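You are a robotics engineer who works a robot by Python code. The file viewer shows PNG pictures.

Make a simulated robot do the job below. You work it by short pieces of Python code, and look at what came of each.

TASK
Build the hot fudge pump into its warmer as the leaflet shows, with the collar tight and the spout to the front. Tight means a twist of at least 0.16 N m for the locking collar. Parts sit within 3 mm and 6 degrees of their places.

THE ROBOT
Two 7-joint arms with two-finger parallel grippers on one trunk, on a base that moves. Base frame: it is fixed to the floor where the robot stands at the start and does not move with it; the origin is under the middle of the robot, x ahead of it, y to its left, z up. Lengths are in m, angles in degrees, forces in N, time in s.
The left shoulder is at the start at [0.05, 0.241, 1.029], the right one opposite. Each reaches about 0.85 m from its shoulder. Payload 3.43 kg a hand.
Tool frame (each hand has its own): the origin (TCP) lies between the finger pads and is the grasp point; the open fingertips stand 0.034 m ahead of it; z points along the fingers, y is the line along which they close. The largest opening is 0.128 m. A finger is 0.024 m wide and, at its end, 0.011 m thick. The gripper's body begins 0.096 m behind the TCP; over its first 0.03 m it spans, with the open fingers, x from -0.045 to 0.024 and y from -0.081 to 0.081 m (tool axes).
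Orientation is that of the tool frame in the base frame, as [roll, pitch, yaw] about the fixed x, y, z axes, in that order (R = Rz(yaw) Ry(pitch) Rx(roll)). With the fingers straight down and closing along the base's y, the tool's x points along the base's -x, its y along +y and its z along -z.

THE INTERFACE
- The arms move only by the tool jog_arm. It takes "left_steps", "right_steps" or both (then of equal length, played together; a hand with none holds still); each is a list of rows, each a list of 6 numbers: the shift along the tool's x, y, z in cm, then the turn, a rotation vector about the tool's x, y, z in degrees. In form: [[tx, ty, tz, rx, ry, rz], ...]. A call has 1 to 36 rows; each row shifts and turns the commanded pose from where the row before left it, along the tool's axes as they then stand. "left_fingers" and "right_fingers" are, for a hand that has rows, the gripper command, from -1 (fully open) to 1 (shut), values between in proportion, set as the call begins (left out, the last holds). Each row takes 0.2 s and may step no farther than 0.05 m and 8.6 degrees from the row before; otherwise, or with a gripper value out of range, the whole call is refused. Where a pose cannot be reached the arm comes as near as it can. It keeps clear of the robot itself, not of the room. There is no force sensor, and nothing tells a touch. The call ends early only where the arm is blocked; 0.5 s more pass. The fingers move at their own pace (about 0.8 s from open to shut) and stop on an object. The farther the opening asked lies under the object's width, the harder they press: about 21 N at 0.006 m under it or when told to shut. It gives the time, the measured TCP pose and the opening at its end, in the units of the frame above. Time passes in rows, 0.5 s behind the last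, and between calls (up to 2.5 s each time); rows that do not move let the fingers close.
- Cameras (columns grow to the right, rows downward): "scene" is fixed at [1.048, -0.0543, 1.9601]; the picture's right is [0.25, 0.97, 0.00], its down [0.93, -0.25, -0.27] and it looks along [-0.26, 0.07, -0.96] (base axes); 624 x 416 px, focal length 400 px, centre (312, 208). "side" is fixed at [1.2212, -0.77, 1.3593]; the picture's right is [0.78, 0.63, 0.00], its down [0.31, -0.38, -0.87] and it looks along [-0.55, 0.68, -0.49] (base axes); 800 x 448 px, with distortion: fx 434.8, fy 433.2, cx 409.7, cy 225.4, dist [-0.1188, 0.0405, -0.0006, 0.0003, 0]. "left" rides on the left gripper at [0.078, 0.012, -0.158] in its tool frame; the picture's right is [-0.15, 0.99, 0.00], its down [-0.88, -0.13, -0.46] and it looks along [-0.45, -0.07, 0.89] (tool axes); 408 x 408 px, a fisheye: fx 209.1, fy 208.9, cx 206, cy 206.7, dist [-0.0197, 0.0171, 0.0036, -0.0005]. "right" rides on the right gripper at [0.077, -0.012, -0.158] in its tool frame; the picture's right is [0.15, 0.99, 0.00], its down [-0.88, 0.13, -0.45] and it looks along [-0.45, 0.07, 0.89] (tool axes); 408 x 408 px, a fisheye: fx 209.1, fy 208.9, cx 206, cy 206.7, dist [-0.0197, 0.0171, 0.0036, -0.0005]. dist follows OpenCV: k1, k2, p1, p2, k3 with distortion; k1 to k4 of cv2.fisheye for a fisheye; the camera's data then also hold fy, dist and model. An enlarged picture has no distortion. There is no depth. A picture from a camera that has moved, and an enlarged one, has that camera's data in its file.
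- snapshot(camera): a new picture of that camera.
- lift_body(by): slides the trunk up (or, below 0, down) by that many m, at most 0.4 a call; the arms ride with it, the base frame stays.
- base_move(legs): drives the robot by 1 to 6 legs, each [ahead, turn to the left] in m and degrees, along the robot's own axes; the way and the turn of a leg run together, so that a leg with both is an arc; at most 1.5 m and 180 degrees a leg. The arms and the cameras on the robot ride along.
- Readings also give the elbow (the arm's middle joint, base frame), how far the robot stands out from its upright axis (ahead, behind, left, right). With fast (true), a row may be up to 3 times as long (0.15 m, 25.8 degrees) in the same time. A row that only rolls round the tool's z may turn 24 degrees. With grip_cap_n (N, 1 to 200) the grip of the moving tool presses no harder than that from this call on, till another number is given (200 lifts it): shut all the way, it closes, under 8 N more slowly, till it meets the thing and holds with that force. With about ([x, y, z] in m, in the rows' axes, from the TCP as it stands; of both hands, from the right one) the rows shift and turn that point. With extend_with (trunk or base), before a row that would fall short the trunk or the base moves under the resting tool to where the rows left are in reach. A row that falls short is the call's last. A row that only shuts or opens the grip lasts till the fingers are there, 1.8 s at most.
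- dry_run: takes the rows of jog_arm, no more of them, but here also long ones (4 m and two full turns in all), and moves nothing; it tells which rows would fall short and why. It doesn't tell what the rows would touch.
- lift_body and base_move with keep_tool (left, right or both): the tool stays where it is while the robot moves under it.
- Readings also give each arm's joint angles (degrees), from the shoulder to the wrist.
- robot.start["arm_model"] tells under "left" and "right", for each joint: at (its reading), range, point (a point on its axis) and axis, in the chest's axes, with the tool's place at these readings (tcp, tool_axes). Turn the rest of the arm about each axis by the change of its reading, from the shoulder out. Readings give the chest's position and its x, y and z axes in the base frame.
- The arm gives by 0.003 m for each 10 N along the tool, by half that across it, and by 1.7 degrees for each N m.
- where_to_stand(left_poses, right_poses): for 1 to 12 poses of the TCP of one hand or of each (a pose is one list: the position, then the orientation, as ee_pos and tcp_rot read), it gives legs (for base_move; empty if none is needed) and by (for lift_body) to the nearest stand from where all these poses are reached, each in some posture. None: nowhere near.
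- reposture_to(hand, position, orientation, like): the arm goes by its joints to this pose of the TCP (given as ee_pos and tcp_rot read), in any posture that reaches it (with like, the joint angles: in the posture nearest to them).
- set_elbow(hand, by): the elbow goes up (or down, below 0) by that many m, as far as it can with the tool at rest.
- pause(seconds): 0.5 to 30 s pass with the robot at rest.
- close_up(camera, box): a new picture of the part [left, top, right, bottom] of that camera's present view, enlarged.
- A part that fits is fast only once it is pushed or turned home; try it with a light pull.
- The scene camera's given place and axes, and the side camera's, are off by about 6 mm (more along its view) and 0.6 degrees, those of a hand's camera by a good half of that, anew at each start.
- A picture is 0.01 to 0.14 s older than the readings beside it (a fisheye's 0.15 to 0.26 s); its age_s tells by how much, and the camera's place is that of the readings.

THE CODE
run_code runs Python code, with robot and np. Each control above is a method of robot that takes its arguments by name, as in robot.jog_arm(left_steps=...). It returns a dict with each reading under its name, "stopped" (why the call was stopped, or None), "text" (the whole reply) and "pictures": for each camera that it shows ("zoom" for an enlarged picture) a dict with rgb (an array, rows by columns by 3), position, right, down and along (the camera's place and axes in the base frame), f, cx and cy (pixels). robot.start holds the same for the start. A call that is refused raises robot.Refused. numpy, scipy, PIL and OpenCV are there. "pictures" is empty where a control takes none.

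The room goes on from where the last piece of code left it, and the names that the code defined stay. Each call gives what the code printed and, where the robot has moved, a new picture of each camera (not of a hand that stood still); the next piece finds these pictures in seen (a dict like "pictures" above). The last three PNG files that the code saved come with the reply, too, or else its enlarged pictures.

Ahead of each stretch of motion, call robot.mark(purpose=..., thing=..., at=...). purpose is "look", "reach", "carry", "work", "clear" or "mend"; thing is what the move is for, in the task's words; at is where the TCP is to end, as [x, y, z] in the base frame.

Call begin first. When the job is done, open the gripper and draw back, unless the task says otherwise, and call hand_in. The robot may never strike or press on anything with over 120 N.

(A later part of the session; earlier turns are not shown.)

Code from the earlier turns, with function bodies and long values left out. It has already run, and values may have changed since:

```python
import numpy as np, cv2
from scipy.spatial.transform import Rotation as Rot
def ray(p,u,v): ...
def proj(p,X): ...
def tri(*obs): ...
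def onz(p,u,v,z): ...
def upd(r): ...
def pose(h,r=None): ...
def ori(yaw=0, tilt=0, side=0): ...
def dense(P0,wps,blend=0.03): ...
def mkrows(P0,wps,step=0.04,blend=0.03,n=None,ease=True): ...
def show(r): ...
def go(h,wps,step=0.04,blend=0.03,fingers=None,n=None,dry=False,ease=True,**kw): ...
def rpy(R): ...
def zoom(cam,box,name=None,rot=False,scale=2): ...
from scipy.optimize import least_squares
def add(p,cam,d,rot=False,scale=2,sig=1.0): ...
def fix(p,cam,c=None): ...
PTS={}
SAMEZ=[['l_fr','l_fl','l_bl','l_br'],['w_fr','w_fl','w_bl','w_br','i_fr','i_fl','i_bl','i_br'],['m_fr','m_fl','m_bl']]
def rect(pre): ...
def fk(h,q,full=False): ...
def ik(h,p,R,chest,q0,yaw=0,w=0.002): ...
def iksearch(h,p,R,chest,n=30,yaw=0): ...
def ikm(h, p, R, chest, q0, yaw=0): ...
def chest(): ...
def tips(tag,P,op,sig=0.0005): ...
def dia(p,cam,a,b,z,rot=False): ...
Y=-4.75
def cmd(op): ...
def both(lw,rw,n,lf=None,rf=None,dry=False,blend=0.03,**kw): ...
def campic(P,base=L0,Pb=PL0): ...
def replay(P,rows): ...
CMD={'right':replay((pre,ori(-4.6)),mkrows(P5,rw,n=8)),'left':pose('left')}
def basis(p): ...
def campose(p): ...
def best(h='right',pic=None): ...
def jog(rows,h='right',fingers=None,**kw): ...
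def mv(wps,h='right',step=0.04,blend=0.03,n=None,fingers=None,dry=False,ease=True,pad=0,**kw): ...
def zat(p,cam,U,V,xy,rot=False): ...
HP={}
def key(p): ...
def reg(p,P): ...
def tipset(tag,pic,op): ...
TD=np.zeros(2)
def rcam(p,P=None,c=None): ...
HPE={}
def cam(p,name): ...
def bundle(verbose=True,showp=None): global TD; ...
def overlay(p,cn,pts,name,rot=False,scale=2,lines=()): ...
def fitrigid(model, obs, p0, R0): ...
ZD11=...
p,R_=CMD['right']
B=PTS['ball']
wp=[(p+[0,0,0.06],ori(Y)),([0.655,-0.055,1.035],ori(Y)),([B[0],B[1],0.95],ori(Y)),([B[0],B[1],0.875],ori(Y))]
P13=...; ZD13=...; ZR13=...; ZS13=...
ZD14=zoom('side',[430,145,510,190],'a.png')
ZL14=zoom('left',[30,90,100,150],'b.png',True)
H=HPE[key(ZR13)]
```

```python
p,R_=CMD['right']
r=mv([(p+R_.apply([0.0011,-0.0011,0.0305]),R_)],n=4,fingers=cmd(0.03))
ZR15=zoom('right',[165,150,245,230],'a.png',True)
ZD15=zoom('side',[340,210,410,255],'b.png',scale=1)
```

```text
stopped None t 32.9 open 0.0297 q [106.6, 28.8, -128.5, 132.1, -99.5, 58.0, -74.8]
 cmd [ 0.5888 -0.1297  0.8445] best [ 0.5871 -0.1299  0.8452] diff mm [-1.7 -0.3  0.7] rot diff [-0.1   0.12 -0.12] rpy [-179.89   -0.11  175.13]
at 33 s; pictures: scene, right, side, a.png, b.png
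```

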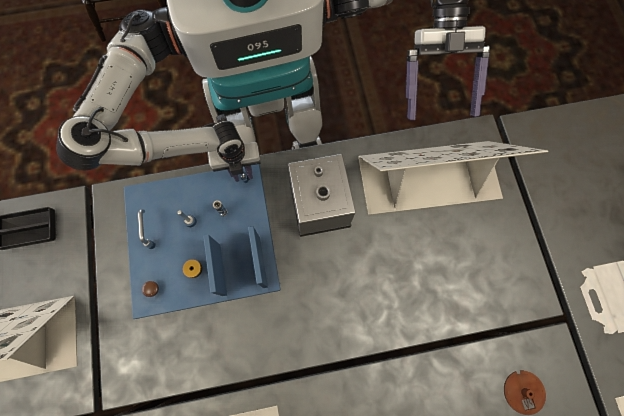

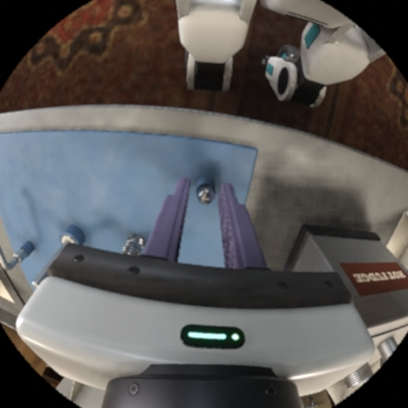

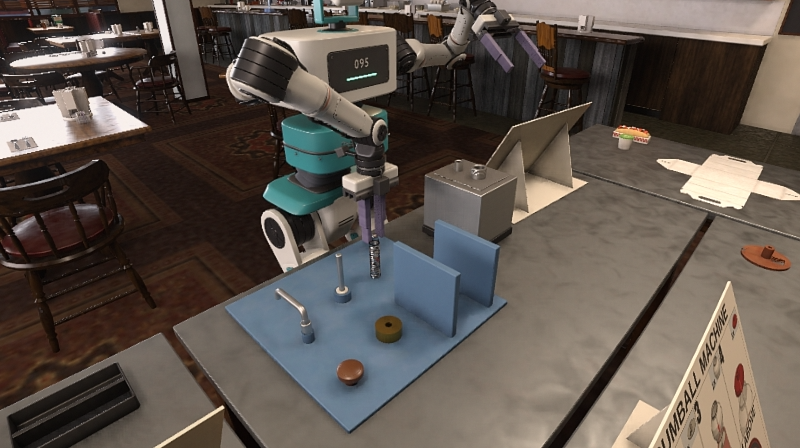

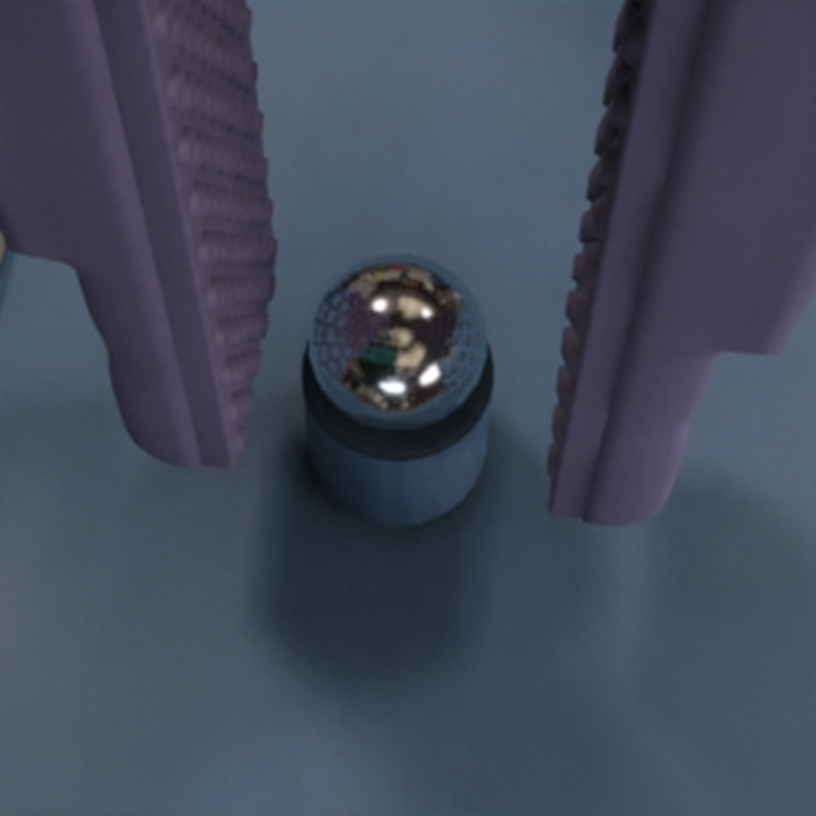

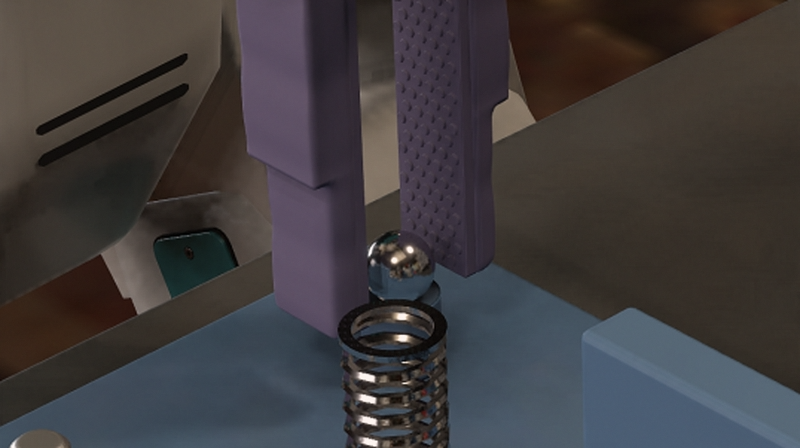

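```python
p,R_=CMD['right']
r=mv([(p+[0.0015,0.0012,0.0007],R_)],n=1)
r=jog([[0]*6],fingers=1,grip_cap_n=12)
ZR15=zoom('right',[165,150,245,230],'a.png',True)
ZD15=zoom('side',[340,210,410,255],'b.png',scale=1)
```

```text
stopped None t 33.3 open 0.0297 q [106.8, 28.8, -128.3, 131.8, -99.1, 58.1, -75.1]
 cmd [ 0.5903 -0.1285  0.8452] best [ 0.5883 -0.1287  0.8466] diff mm [-2.  -0.3  1.4] rot diff [-0.09  0.06 -0.09] rpy [-179.9    -0.05  175.16]
stopped None t 35.1 open 0.0167 q [106.8, 28.7, -128.3, 131.8, -99.1, 58.1, -75.1]
 cmd [ 0.5903 -0.1285  0.8452] best [ 0.5884 -0.1286  0.8467] diff mm [-1.8 -0.2  1.5] rot diff [-0.09  0.05 -0.09] rpy [-179.9    -0.04  175.16]
at 35 s; pictures: scene, right, side, a.png, b.png
```

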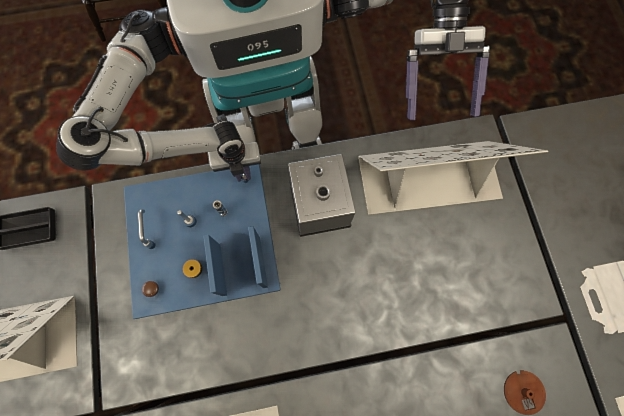

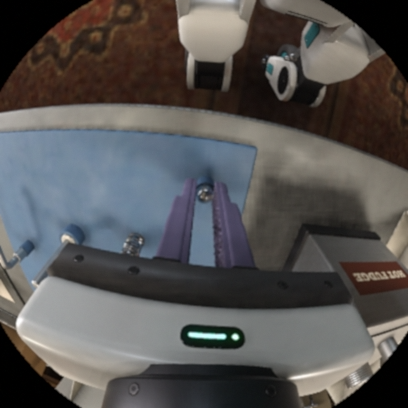

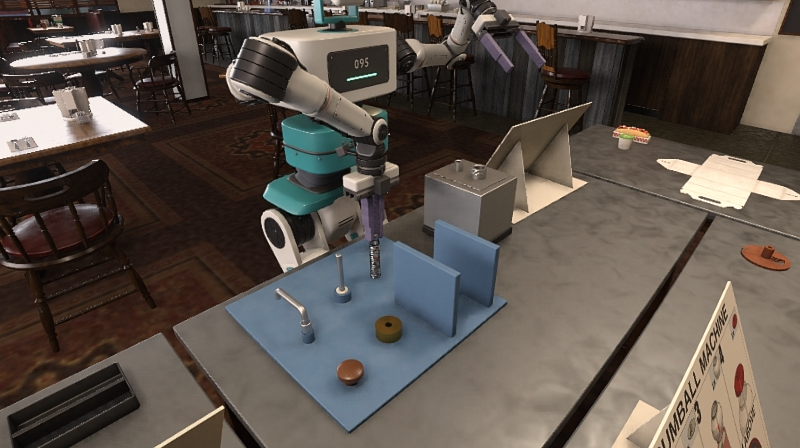

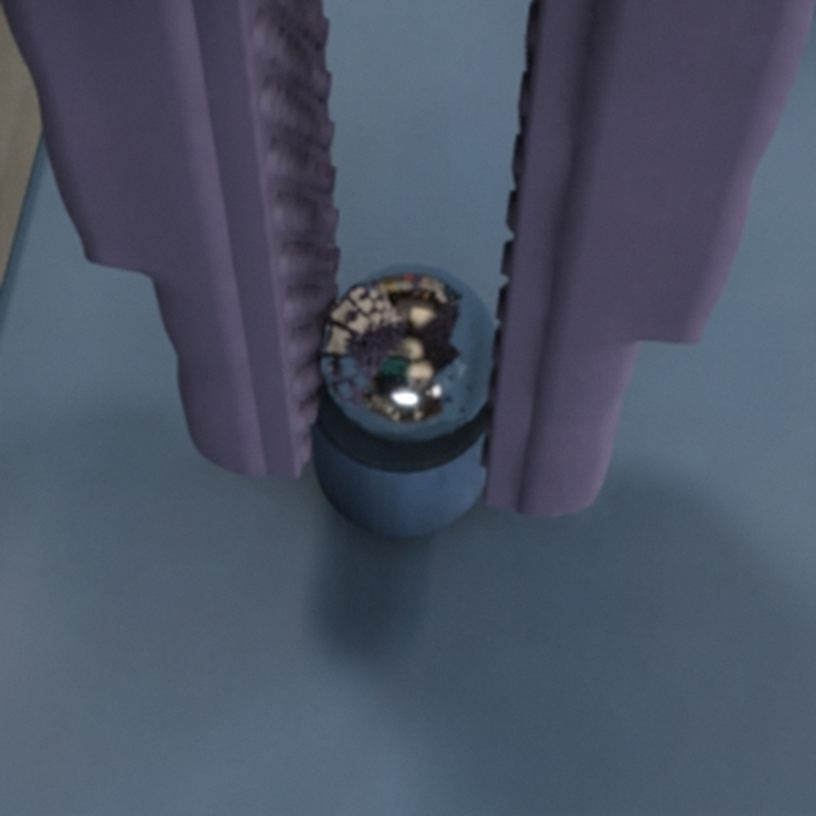

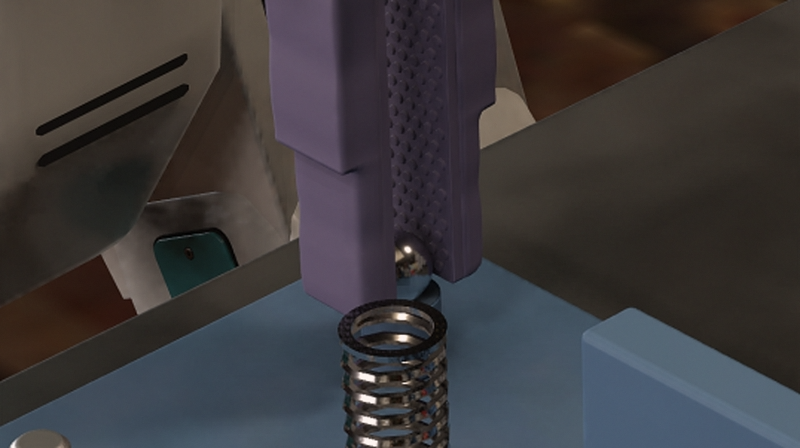

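```python
p,R_=CMD['right'];NK=PTS['neck'].copy()
wp=[(p+[0,0,0.08],R_),([0.625,-0.08,1.045],R_),([NK[0],NK[1],1.05],R_),([NK[0],NK[1],1.020],R_)]
if mv(wp,dry=True):
    robot.mark(purpose='carry',thing='ball',at=[float(NK[0]),float(NK[1]),1.014])
    r=mv(wp,step=0.035)
    P16=best()
    ZR16=zoom('right',[165,115,255,225],'a.png',True)
    ZD16=zoom('side',[430,140,510,185],'b.png',scale=1)
    ZL16=zoom('left',[30,95,100,155],'c.png',True,scale=1)
```

```text
12 every row is in reach
stopped None t 38.3 open 0.0167 q [113.7, -4.1, -106.9, 72.6, -61.6, 80.9, -105.0]
 cmd [0.7482 0.0693 1.02  ] best [0.7464 0.0686 1.0223] diff mm [-1.9 -0.7  2.3] rot diff [-0.05  0.01 -0.13] rpy [-179.95   -0.    175.12]
at 38 s; pictures: scene, right, side, a.png, b.png, c.png
```

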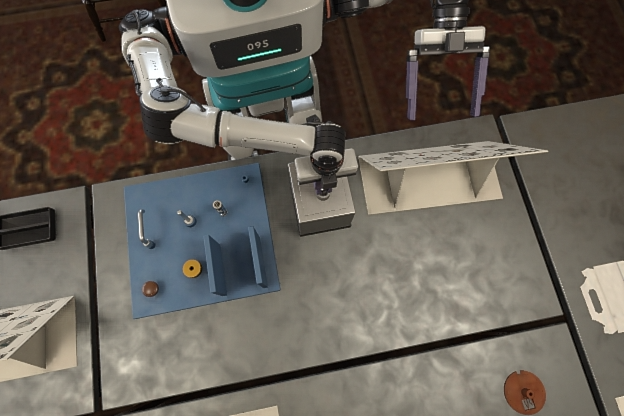

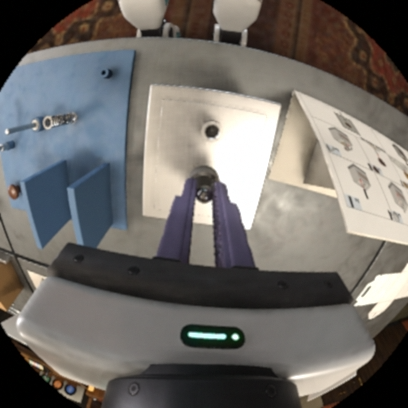

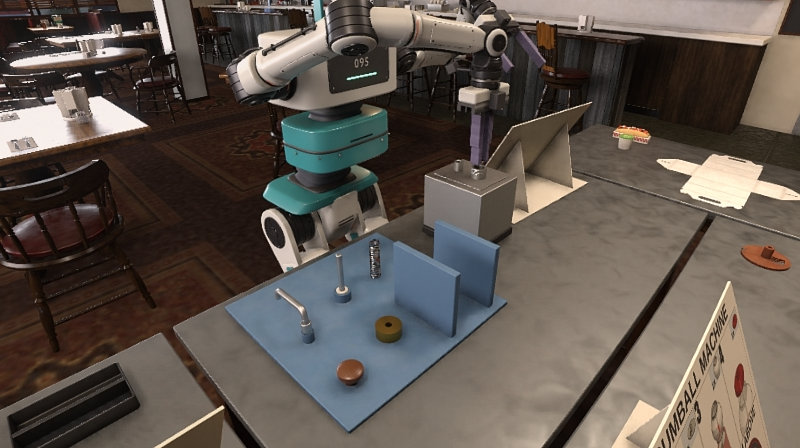

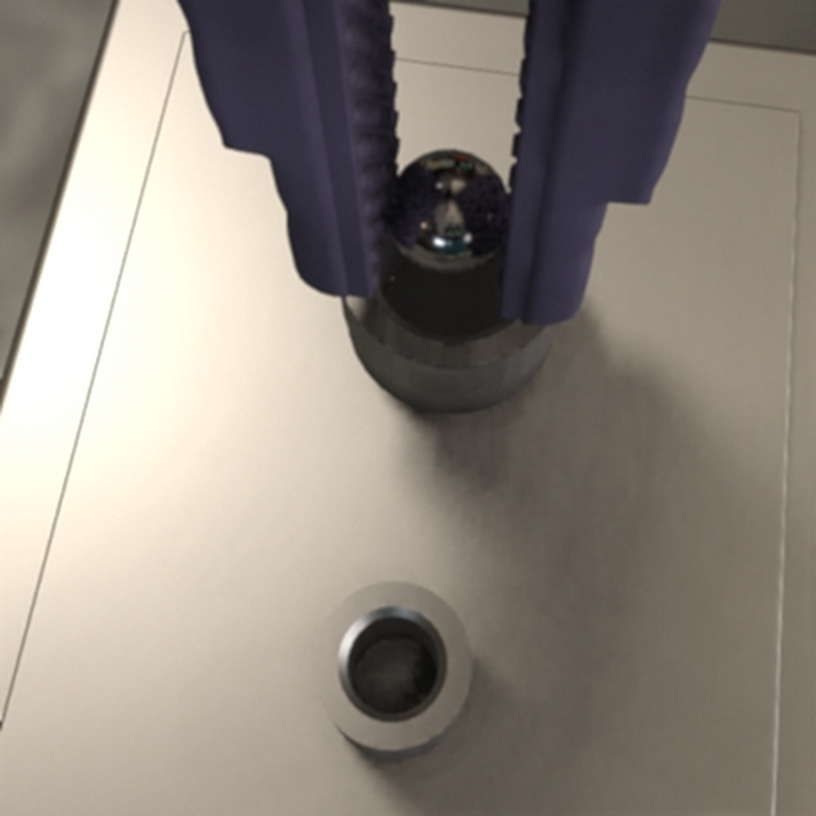

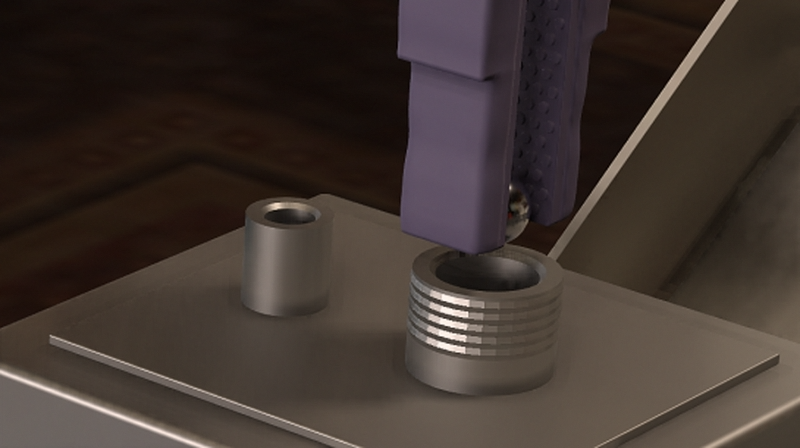

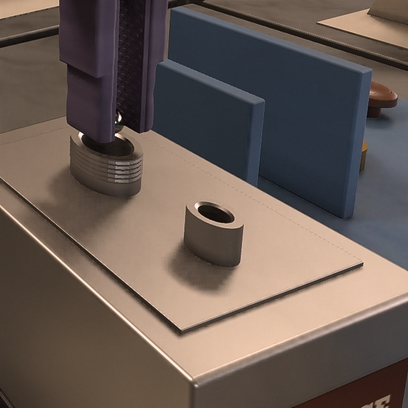

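```python
def uvof(p,U,V,rot,scale=2):
    H,W=p['rgb'].shape[:2];return np.array([W-U/scale,H-V/scale]) if rot else np.array([U/scale,V/scale])
def tipxyz(k,op):
    x,y={'Lf':(-1,1),'Ln':(1,1),'Rf':(-1,-1),'Rn':(1,-1)}[k];return np.array([(0.012+TD[0])*x,(op/2+TD[1])*y,0.034])
def locate(P,rp,world,fixed=(),op=None,scale=2):
    # world: {name:(U,V)} in the rotated right picture rp; fixed: [(pic,cam,tipname,U,V,scale)]
    def f(x):
        Q=(P[0]+x[:3],Rot.from_rotvec(x[3:])*P[1]);c=rcam(rp,Q)
        o=[(proj(c,PTS[k])[0]-uvof(rp,*v,True,scale))/1.2 for k,v in world.items()]
        for p,cn,k,U,V,sc_ in fixed:
            o.append((proj(cam(p,cn),Q[0]+Q[1].apply(tipxyz(k,op)))[0]-uvof(p,U,V,cn=='left',sc_))/1.5)
        return np.concatenate(o+[x/np.array([.0009]*3+[.0012]*3)])
    s=least_squares(f,np.zeros(6),x_scale=.001);Q=(P[0]+s.x[:3],Rot.from_rotvec(s.x[3:])*P[1])
    HPE[key(rp)]=Q;print('res',np.round(s.fun,1),'\nhand',Q[0],'minus cmd',np.round((Q[0]-CMD['right'][0])*1000,1),np.round(rpy(Q[1]),2));return Q
Q=locate(P16,ZR16,{'sock':(392,664),'s_br':(799,112),'s_bl':(185,32)},[(ZD16,'side','Lf',549,225,1),(ZD16,'side','Rf',504,246,1)],0.0167)
b=onz(cam(ZR16,'right'),*uvof(ZR16,450,210,True),Q[0][2]-0.029)
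print('ball',b,'neck',NK,(NK-b)*1000)
```

```text
res [ 0.8 -0.4 -1.1  1.3  1.7  1.1  1.1 -0.4 -0.2 -0.5  0.6  1.6  1.1  0.1
 -0.4  0.1] 
hand [0.7469 0.07   1.0234] minus cmd [-1.3  0.7  3.4] [-179.96    0.02  175.12]
ball [0.7484 0.0696 0.9944] neck [0.7482 0.0693 0.9779] [ -0.1891  -0.3269 -16.413 ]
at 38 s; pictures: none, as the robot has not moved
```

```python
p,R_=CMD['right']
r=mv([(p+[0,-0.0002,-0.0097],R_)],n=2)
ZD17=zoom('side',[430,140,510,185],'b.png',scale=1)
robot.mark(purpose='clear',thing='ball',at=[float(x) for x in CMD['right'][0]])
r=jog([[0]*6],fingers=cmd(0.042))
ZR17=zoom('right',[165,115,255,225],'a.png',True)
```

```text
stopped None t 39.0 open 0.0167 q [112.7, -4.1, -107.4, 72.9, -62.3, 80.0, -104.8]
 cmd [0.7482 0.0691 1.0103] best [0.7463 0.0684 1.0121] diff mm [-1.9 -0.6  1.8] rot diff [-0.06  0.05 -0.12] rpy [-179.94   -0.05  175.13]
stopped None t 39.9 open 0.0416 q [112.7, -4.1, -107.5, 73.1, -62.4, 79.8, -104.7]
 cmd [0.7482 0.0691 1.0103] best [0.7464 0.0684 1.0112] diff mm [-1.8 -0.6  0.9] rot diff [-0.07 -0.   -0.12] rpy [-179.93    0.01  175.13]
at 40 s; pictures: scene, right, side, b.png, a.png
```

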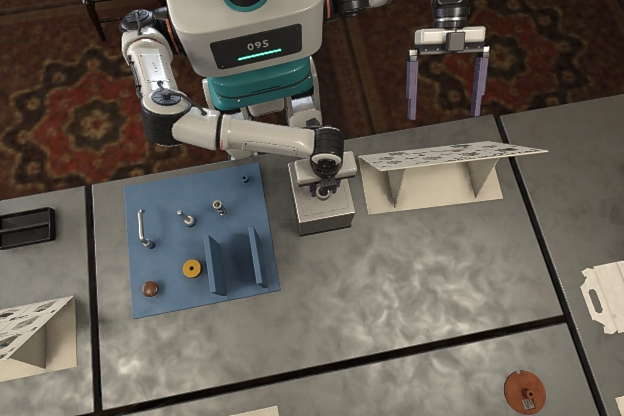

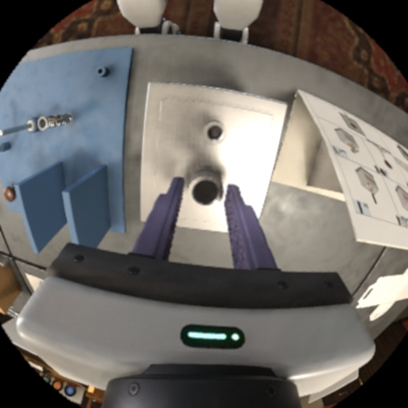

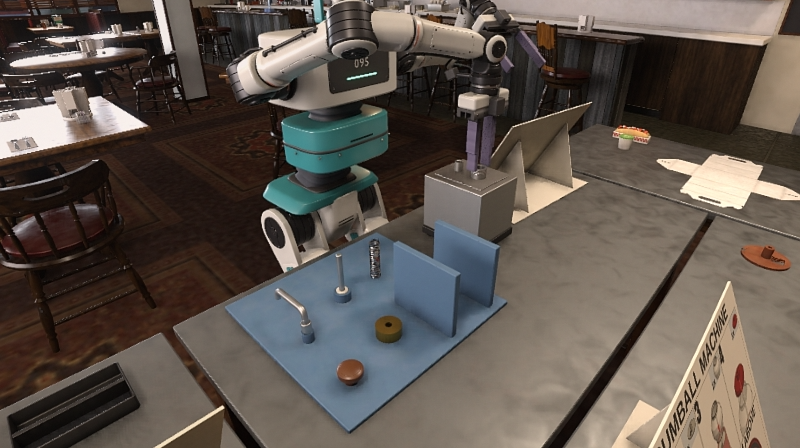

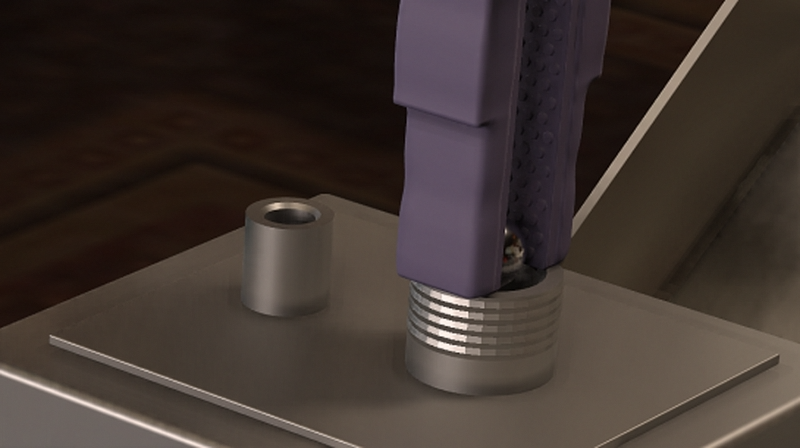

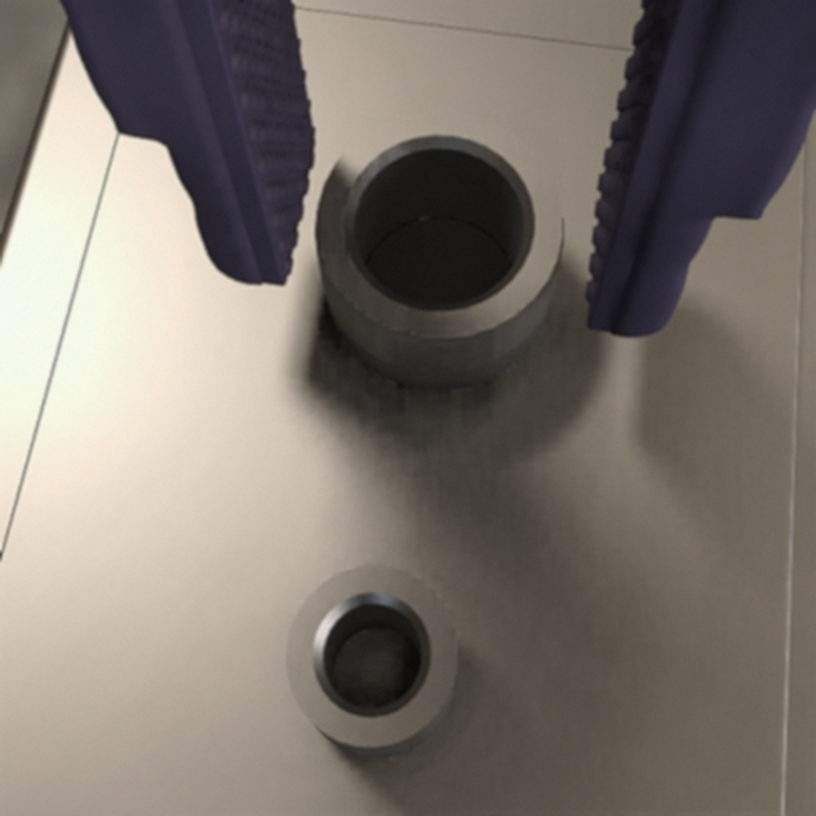

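```python
p,R_=CMD['right'];SP=PTS['spring'].copy()
wp=[(p+[0,0,0.03],R_),([0.70,-0.08,1.035],R_),([SP[0],SP[1],0.985],R_),([SP[0],SP[1],0.918],R_)]
if mv(wp,dry=True):
    robot.mark(purpose='reach',thing='spring',at=[float(SP[0]),float(SP[1]),0.886])
    r=mv(wp,step=0.037)
    P18=best()
    ZR18=zoom('right',[160,125,250,215],'a.png',True)
    ZD18=zoom('side',[310,200,440,285],'b.png')
```

```text
12 every row is in reach
stopped None t 42.9 open 0.0416 q [114.4, 48.7, -123.0, 122.1, -83.4, 69.9, -108.2]
 cmd [ 0.674  -0.2157  0.918 ] best [ 0.6723 -0.2154  0.9183] diff mm [-1.7  0.3  0.3] rot diff [-0.05  0.12 -0.12] rpy [-179.94   -0.12  175.13]
at 43 s; pictures: scene, right, side, a.png, b.png
```

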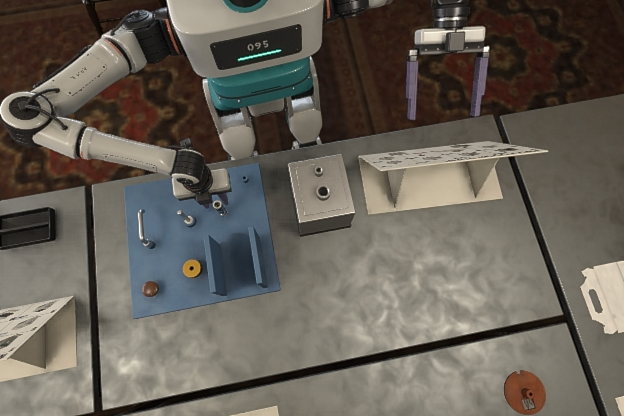

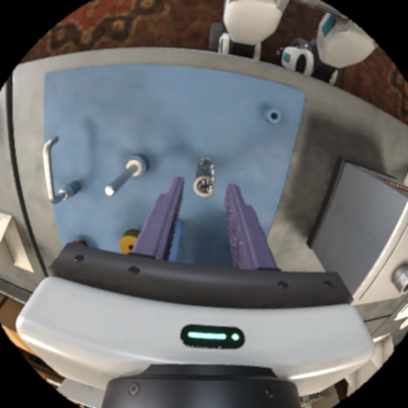

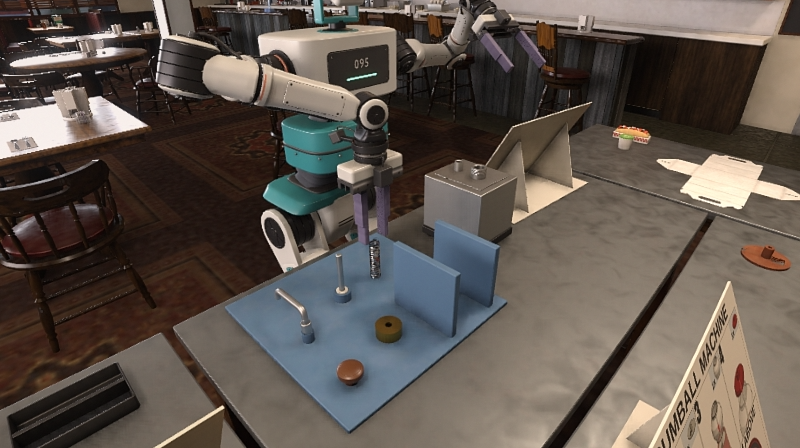

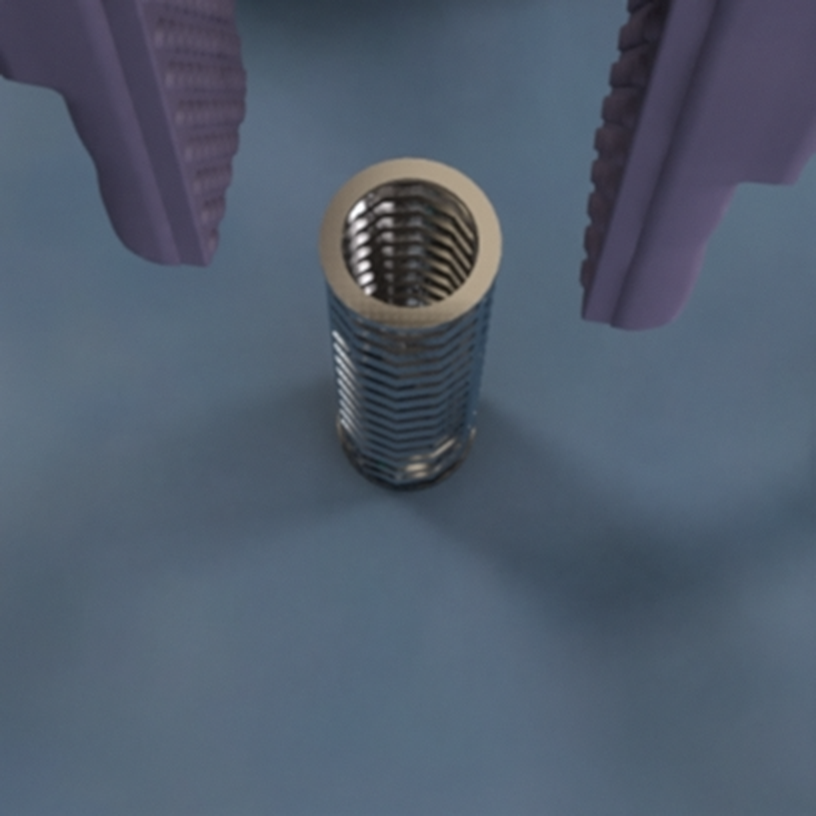

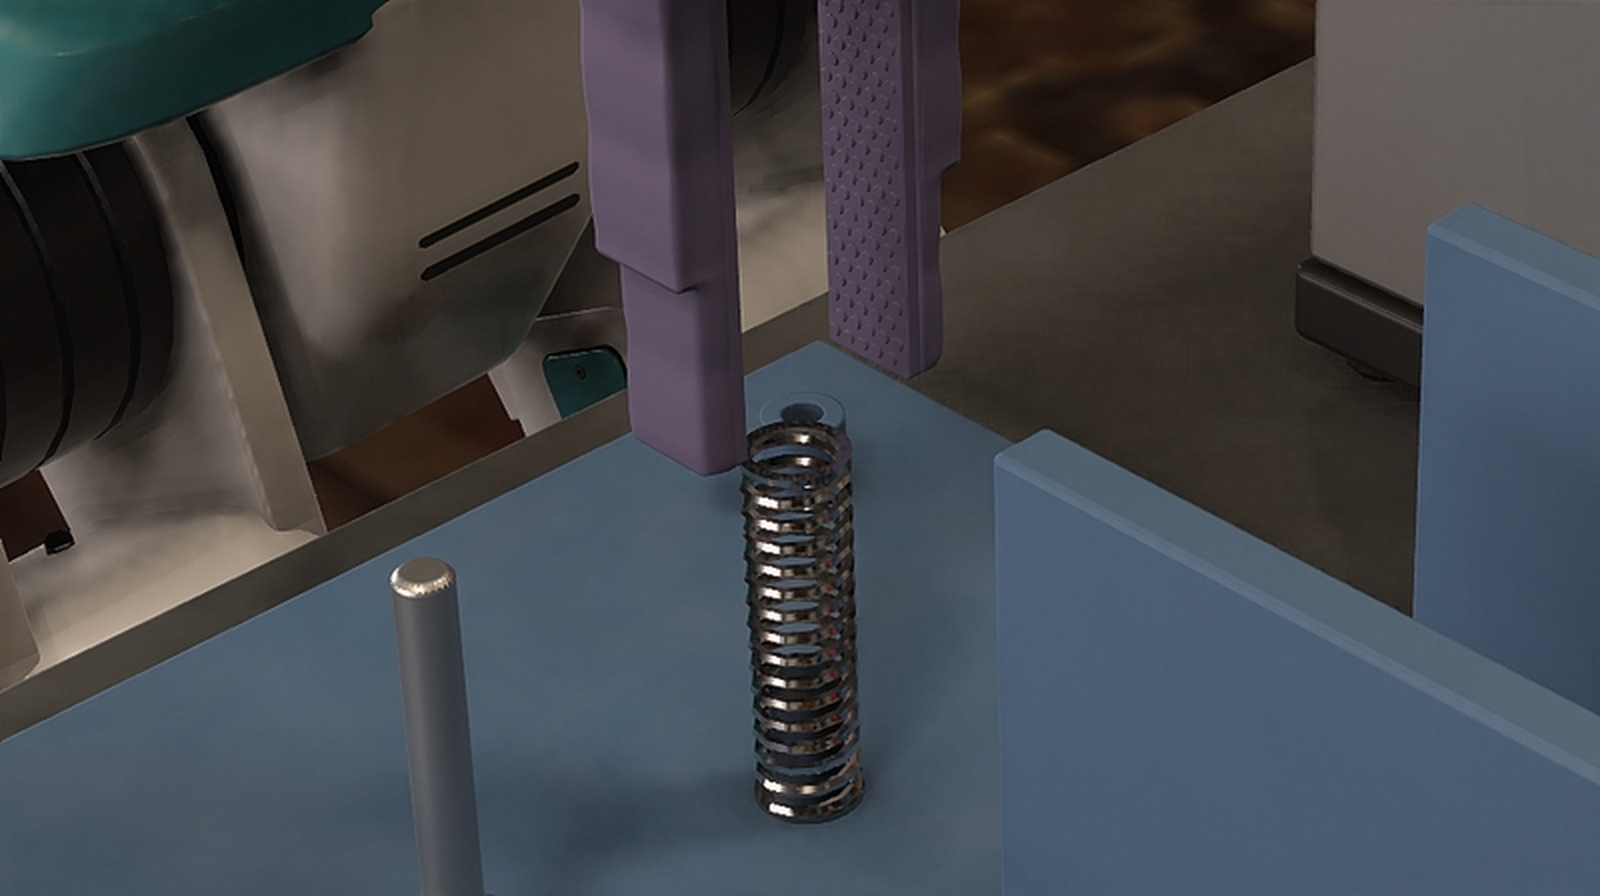

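```python
Q=locate(P18,ZR18,{'spring':(411,242)},[(ZD18,'side','Lf',911,379,2),(ZD18,'side','Ln',829,337,2),(ZD18,'side','Rf',744,463,2)],0.0416)
e=SP+[0,0,0.034-0.025]-Q[0];print(e*1000)
p,R_=CMD['right']
r=mv([(p+e,R_)],n=4)
ZR19=zoom('right',[160,140,250,230],'a.png',True)
```

```text
res [ 1.2  2.3  0.2  0.1  2.2  0.6  1.6 -0.6  1.9 -0.2  2.8  0.1 -0.2  0. ] 
hand [ 0.674  -0.2156  0.9209] minus cmd [0.  0.1 2.9] [-179.95   -0.11  175.13]
[ -0.0168  -0.0901 -36.4195]
stopped None t 44.0 open 0.0416 q [109.6, 47.8, -124.9, 121.3, -88.8, 66.3, -106.5]
 cmd [ 0.674  -0.2158  0.8816] best [ 0.6717 -0.2157  0.8835] diff mm [-2.2  0.1  2. ] rot diff [-0.06  0.1  -0.15] rpy [-179.93   -0.09  175.1 ]
at 44 s; pictures: scene, right, side, a.png
```

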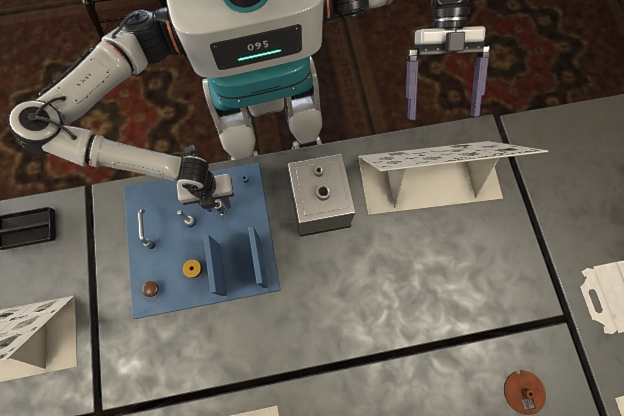

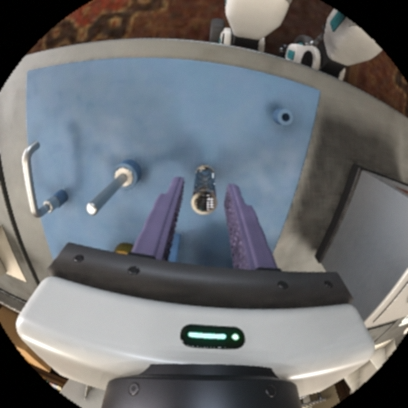

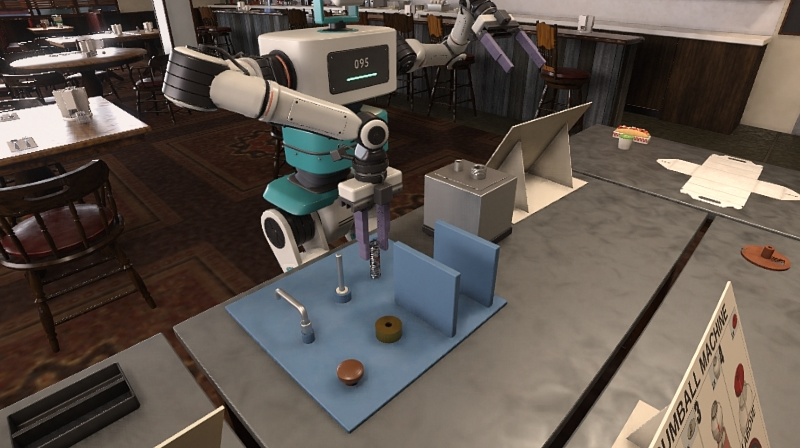

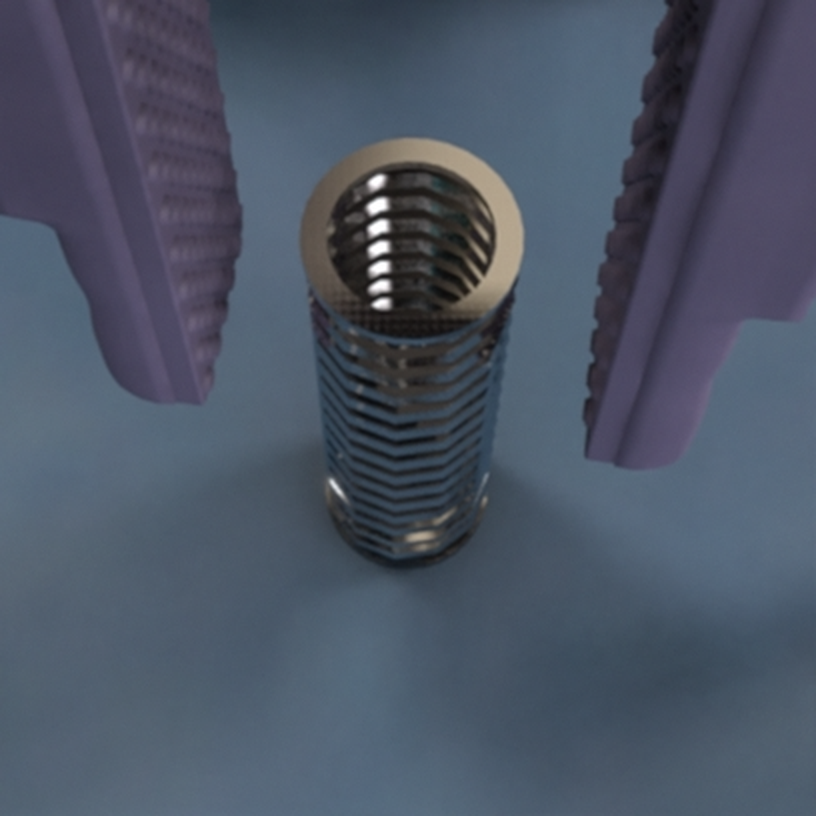

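```python
Q=locate(best(),ZR19,{'spring':(412,236)},[],0.0416)
print('spring in tool',Q[1].inv().apply(SP-Q[0]))
r=jog([[0]*6],fingers=1,grip_cap_n=12)
p,R_=CMD['right']
print('op',r['right_opening'])
zt=NK[2]+0.006+(p[2]-0.7885)
wp=[(p+[0,0,0.10],R_),([0.69,-0.13,zt+0.025],R_),([NK[0]+0.0005,NK[1],zt+0.03],R_),([NK[0]+0.0005,NK[1],zt],R_)]
if 0.018<r['right_opening']<0.026 and mv(wp,dry=True):
    robot.mark(purpose='carry',thing='spring',at=[float(NK[0]),float(NK[1]),1.014])
    r=mv([(p+[0,0,0.05],R_)],n=4)
    ZD20=zoom('side',[310,180,440,285],'b.png',scale=1)
```

```text
res [ 0.   0.4  1.3  0.3  0.7  0.  -0.   0. ] 
hand [ 0.673  -0.2155  0.8841] minus cmd [-1.   0.3  2.5] [-179.93   -0.09  175.1 ]
spring in tool [-0.0011 -0.0001  0.0086]
stopped None t 45.7 open 0.0228 q [109.6, 47.8, -124.9, 121.2, -88.8, 66.2, -106.6]
 cmd [ 0.674  -0.2158  0.8816] best [ 0.672  -0.2157  0.8833] diff mm [-2.   0.1  1.8] rot diff [-0.06  0.04 -0.14] rpy [-179.94   -0.03  175.11]
op 0.0228
14 every row is in reach
stopped None t 46.9 open 0.0228 q [116.0, 49.2, -122.1, 122.4, -81.6, 71.4, -108.6]
 cmd [ 0.674  -0.2158  0.9316] best [ 0.6718 -0.2145  0.931 ] diff mm [-2.2  1.3 -0.6] rot diff [ 0.01  0.11 -0.11] rpy [-180.     -0.11  175.14]
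at 47 s; pictures: scene, right, side, b.png
```

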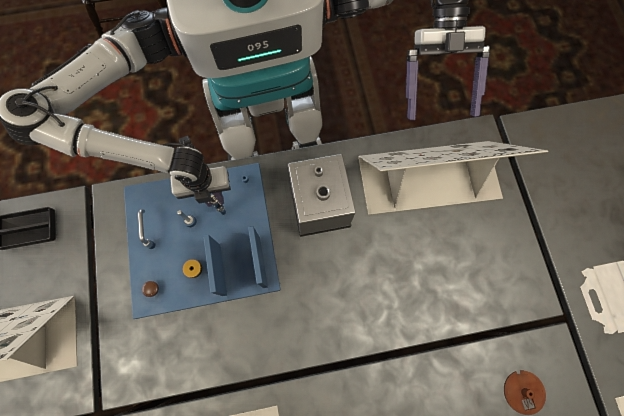

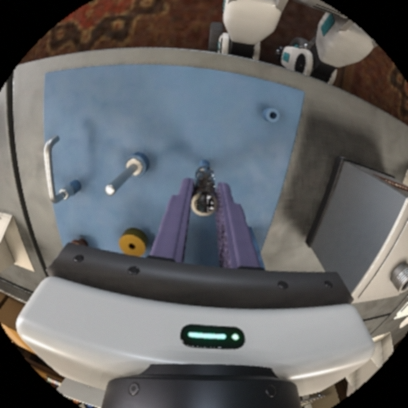

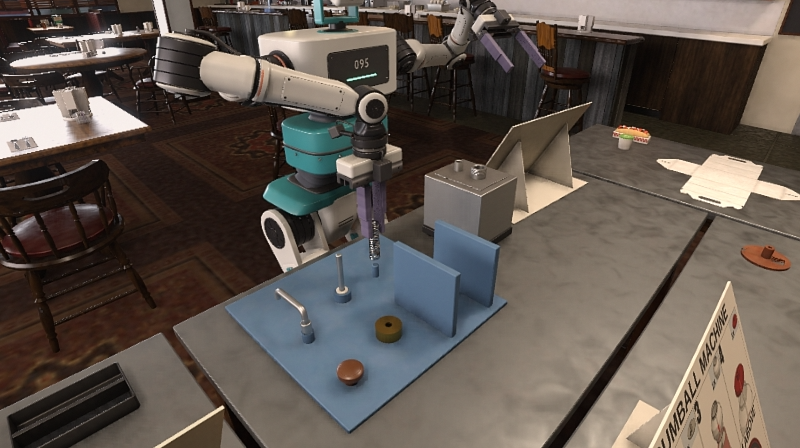

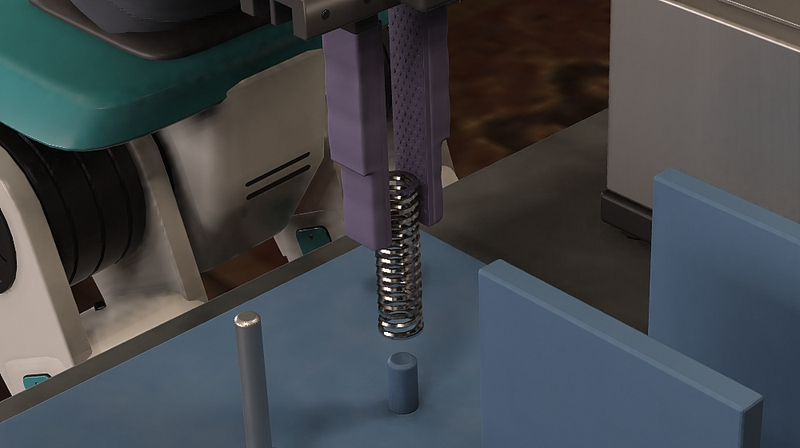

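```python
r=mv(wp,step=0.037)
P21=best()
ZR21=zoom('right',[165,110,250,215],'a.png',True)
ZD21=zoom('side',[425,115,525,190],'b.png')
ZL21=zoom('left',[30,95,100,165],'c.png',True)
```

```text
stopped None t 50.6 open 0.0228 q [119.2, -5.0, -105.5, 67.5, -56.2, 86.2, -108.5]
 cmd [0.7487 0.0693 1.077 ] best [0.7492 0.0696 1.0766] diff mm [ 0.5  0.3 -0.4] rot diff [-0.03  0.05 -0.07] rpy [-179.97   -0.05  175.18]
at 51 s; pictures: scene, right, side, a.png, b.png, c.png
```

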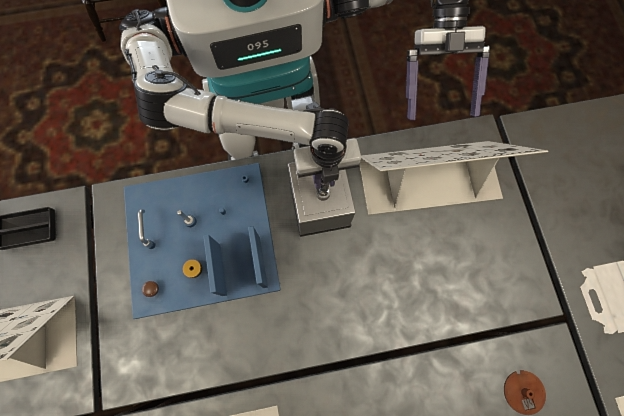

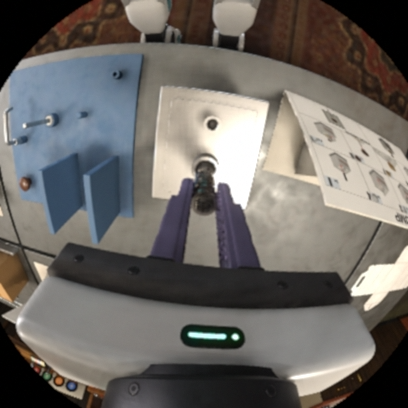

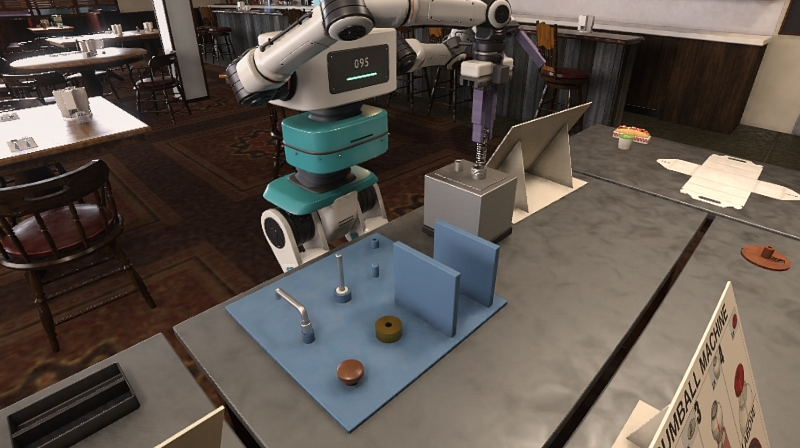

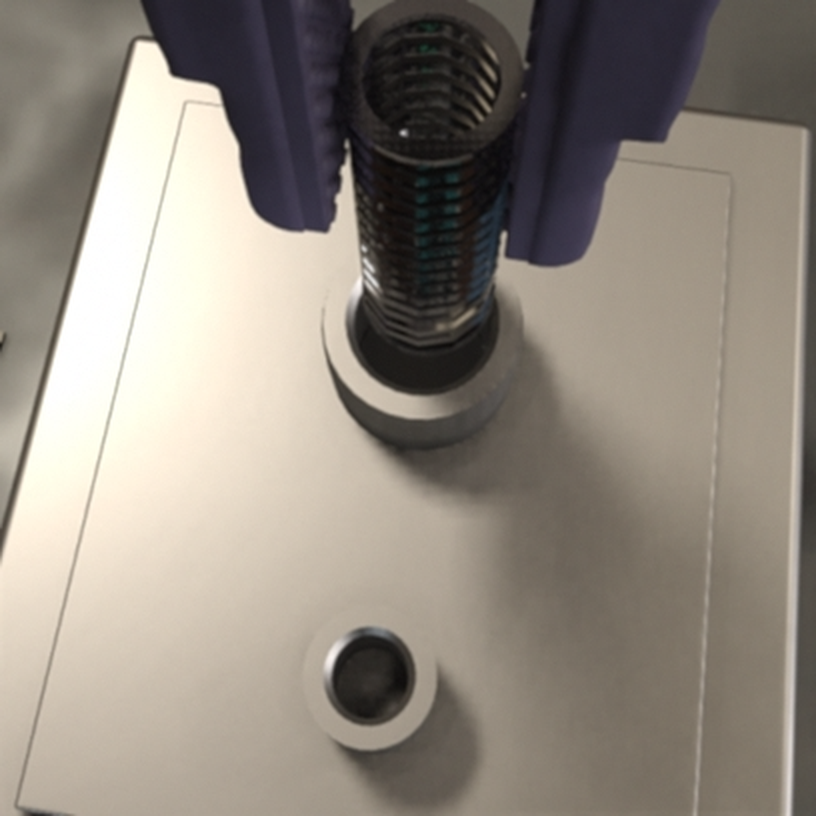

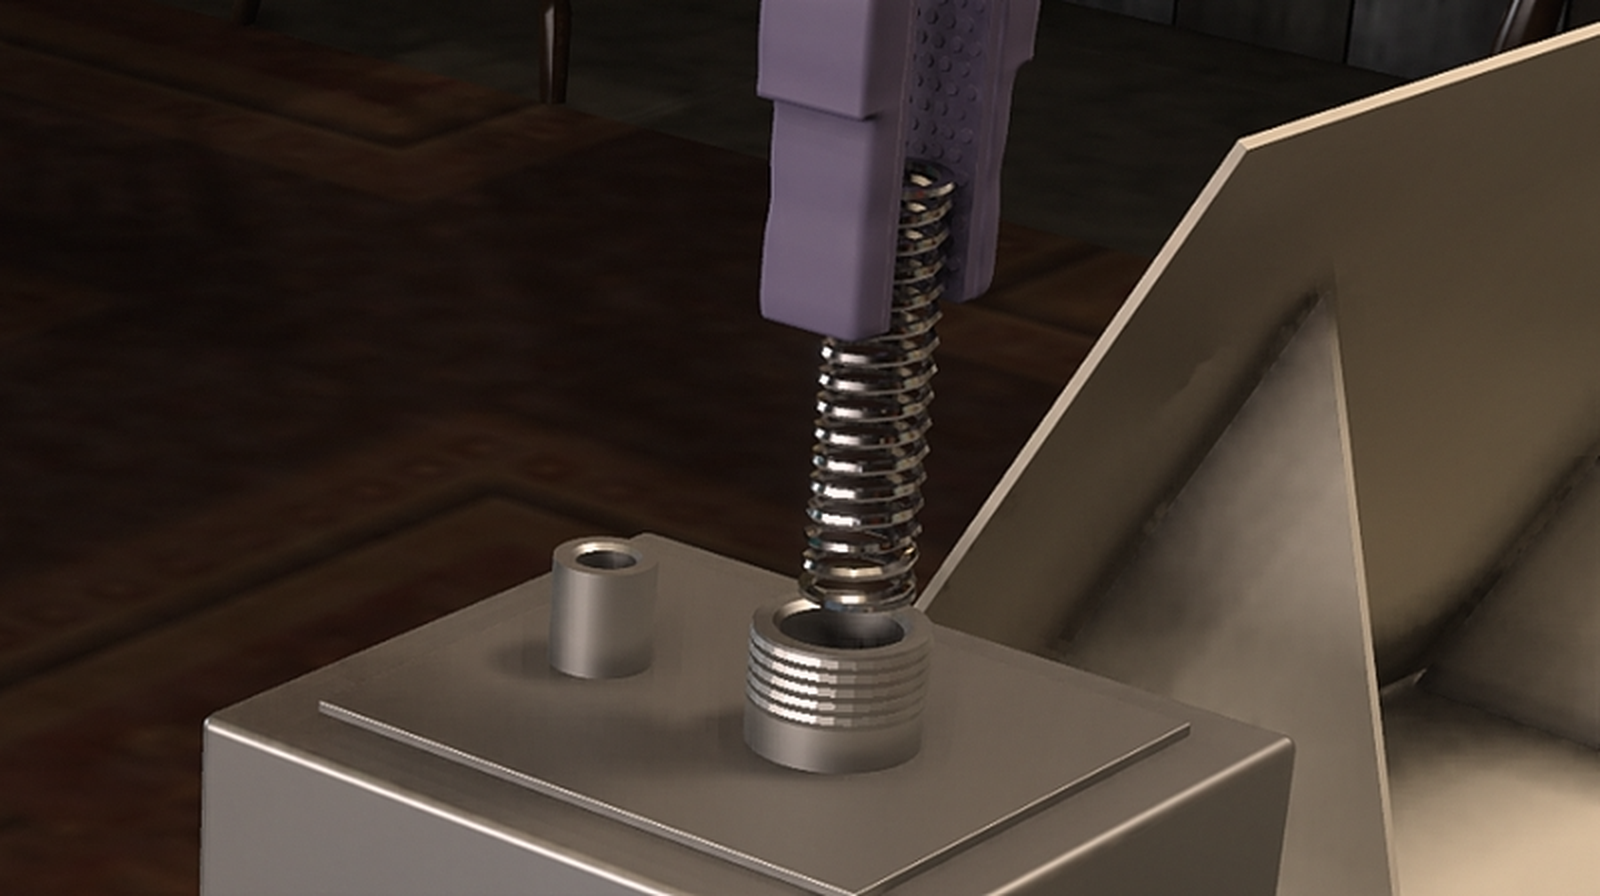

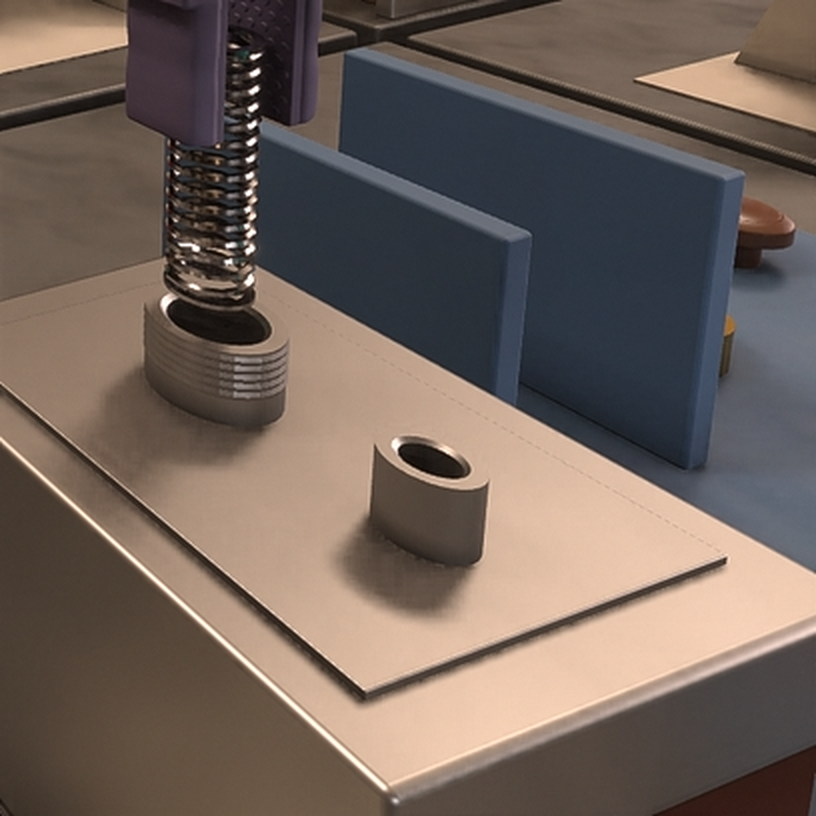

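```python
def rel(ref,obs):
    # obs: (pic,cam,(U,V) of target,(U,V) of ref or None,scale); image-space offsets of the reference are taken out
    o=[]
    for p,cn,t,rf,sc_ in obs:
        c=cam(p,cn);rot=cn in('left','right');uv=uvof(p,*t,rot,sc_)
        if rf is not None:
            dd=proj(c,ref)[0]-uvof(p,*rf,rot,sc_);uv=uv+dd;print(' ref shift',cn,np.round(dd,1))
        o.append((c,*uv))
    X,e=tri(*o);print('X',X,'minus ref mm',np.round((X-ref)*1000,2),'miss',np.round(np.array(e)*1000,2));return X
Q=locate(P21,ZR21,{'sock':(370,676),'s_br':(732,173),'s_bl':(186,101),'s_fl':(17,806)},[(ZD21,'side','Lf',963,302,2),(ZD21,'side','Rf',889,330,2)],0.0228)
X=rel(NK,[(ZD21,'side',(857,588),(841,623),2),(ZR21,'right',(428,290),(422,322),2),(ZL21,'left',(209,285),(217,317),2)])
print('in tool',Q[1].inv().apply(X-Q[0]))
```

```text
res [-0.5  0.5 -0.  -0.9 -0.5 -0.2 -0.   0.2 -0.2  0.6 -0.7  1.2  0.7 -0.7
  2.  -0.3  0.  -0.1] 
hand [0.7499 0.0689 1.0784] minus cmd [ 1.1 -0.4  1.4] [-179.95   -0.05  175.17]
 ref shift side [0.3 0.3]
 ref shift right [-0.7  1.2]
 ref shift left [ 1.3 -0.6]
X [0.7516 0.0683 0.9867] minus ref mm [ 3.37 -0.91  8.73] miss [0.12 0.17 0.19]
in tool [-0.0018 -0.0003  0.0918]
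at 51 s; pictures: none, as the robot has not moved
```

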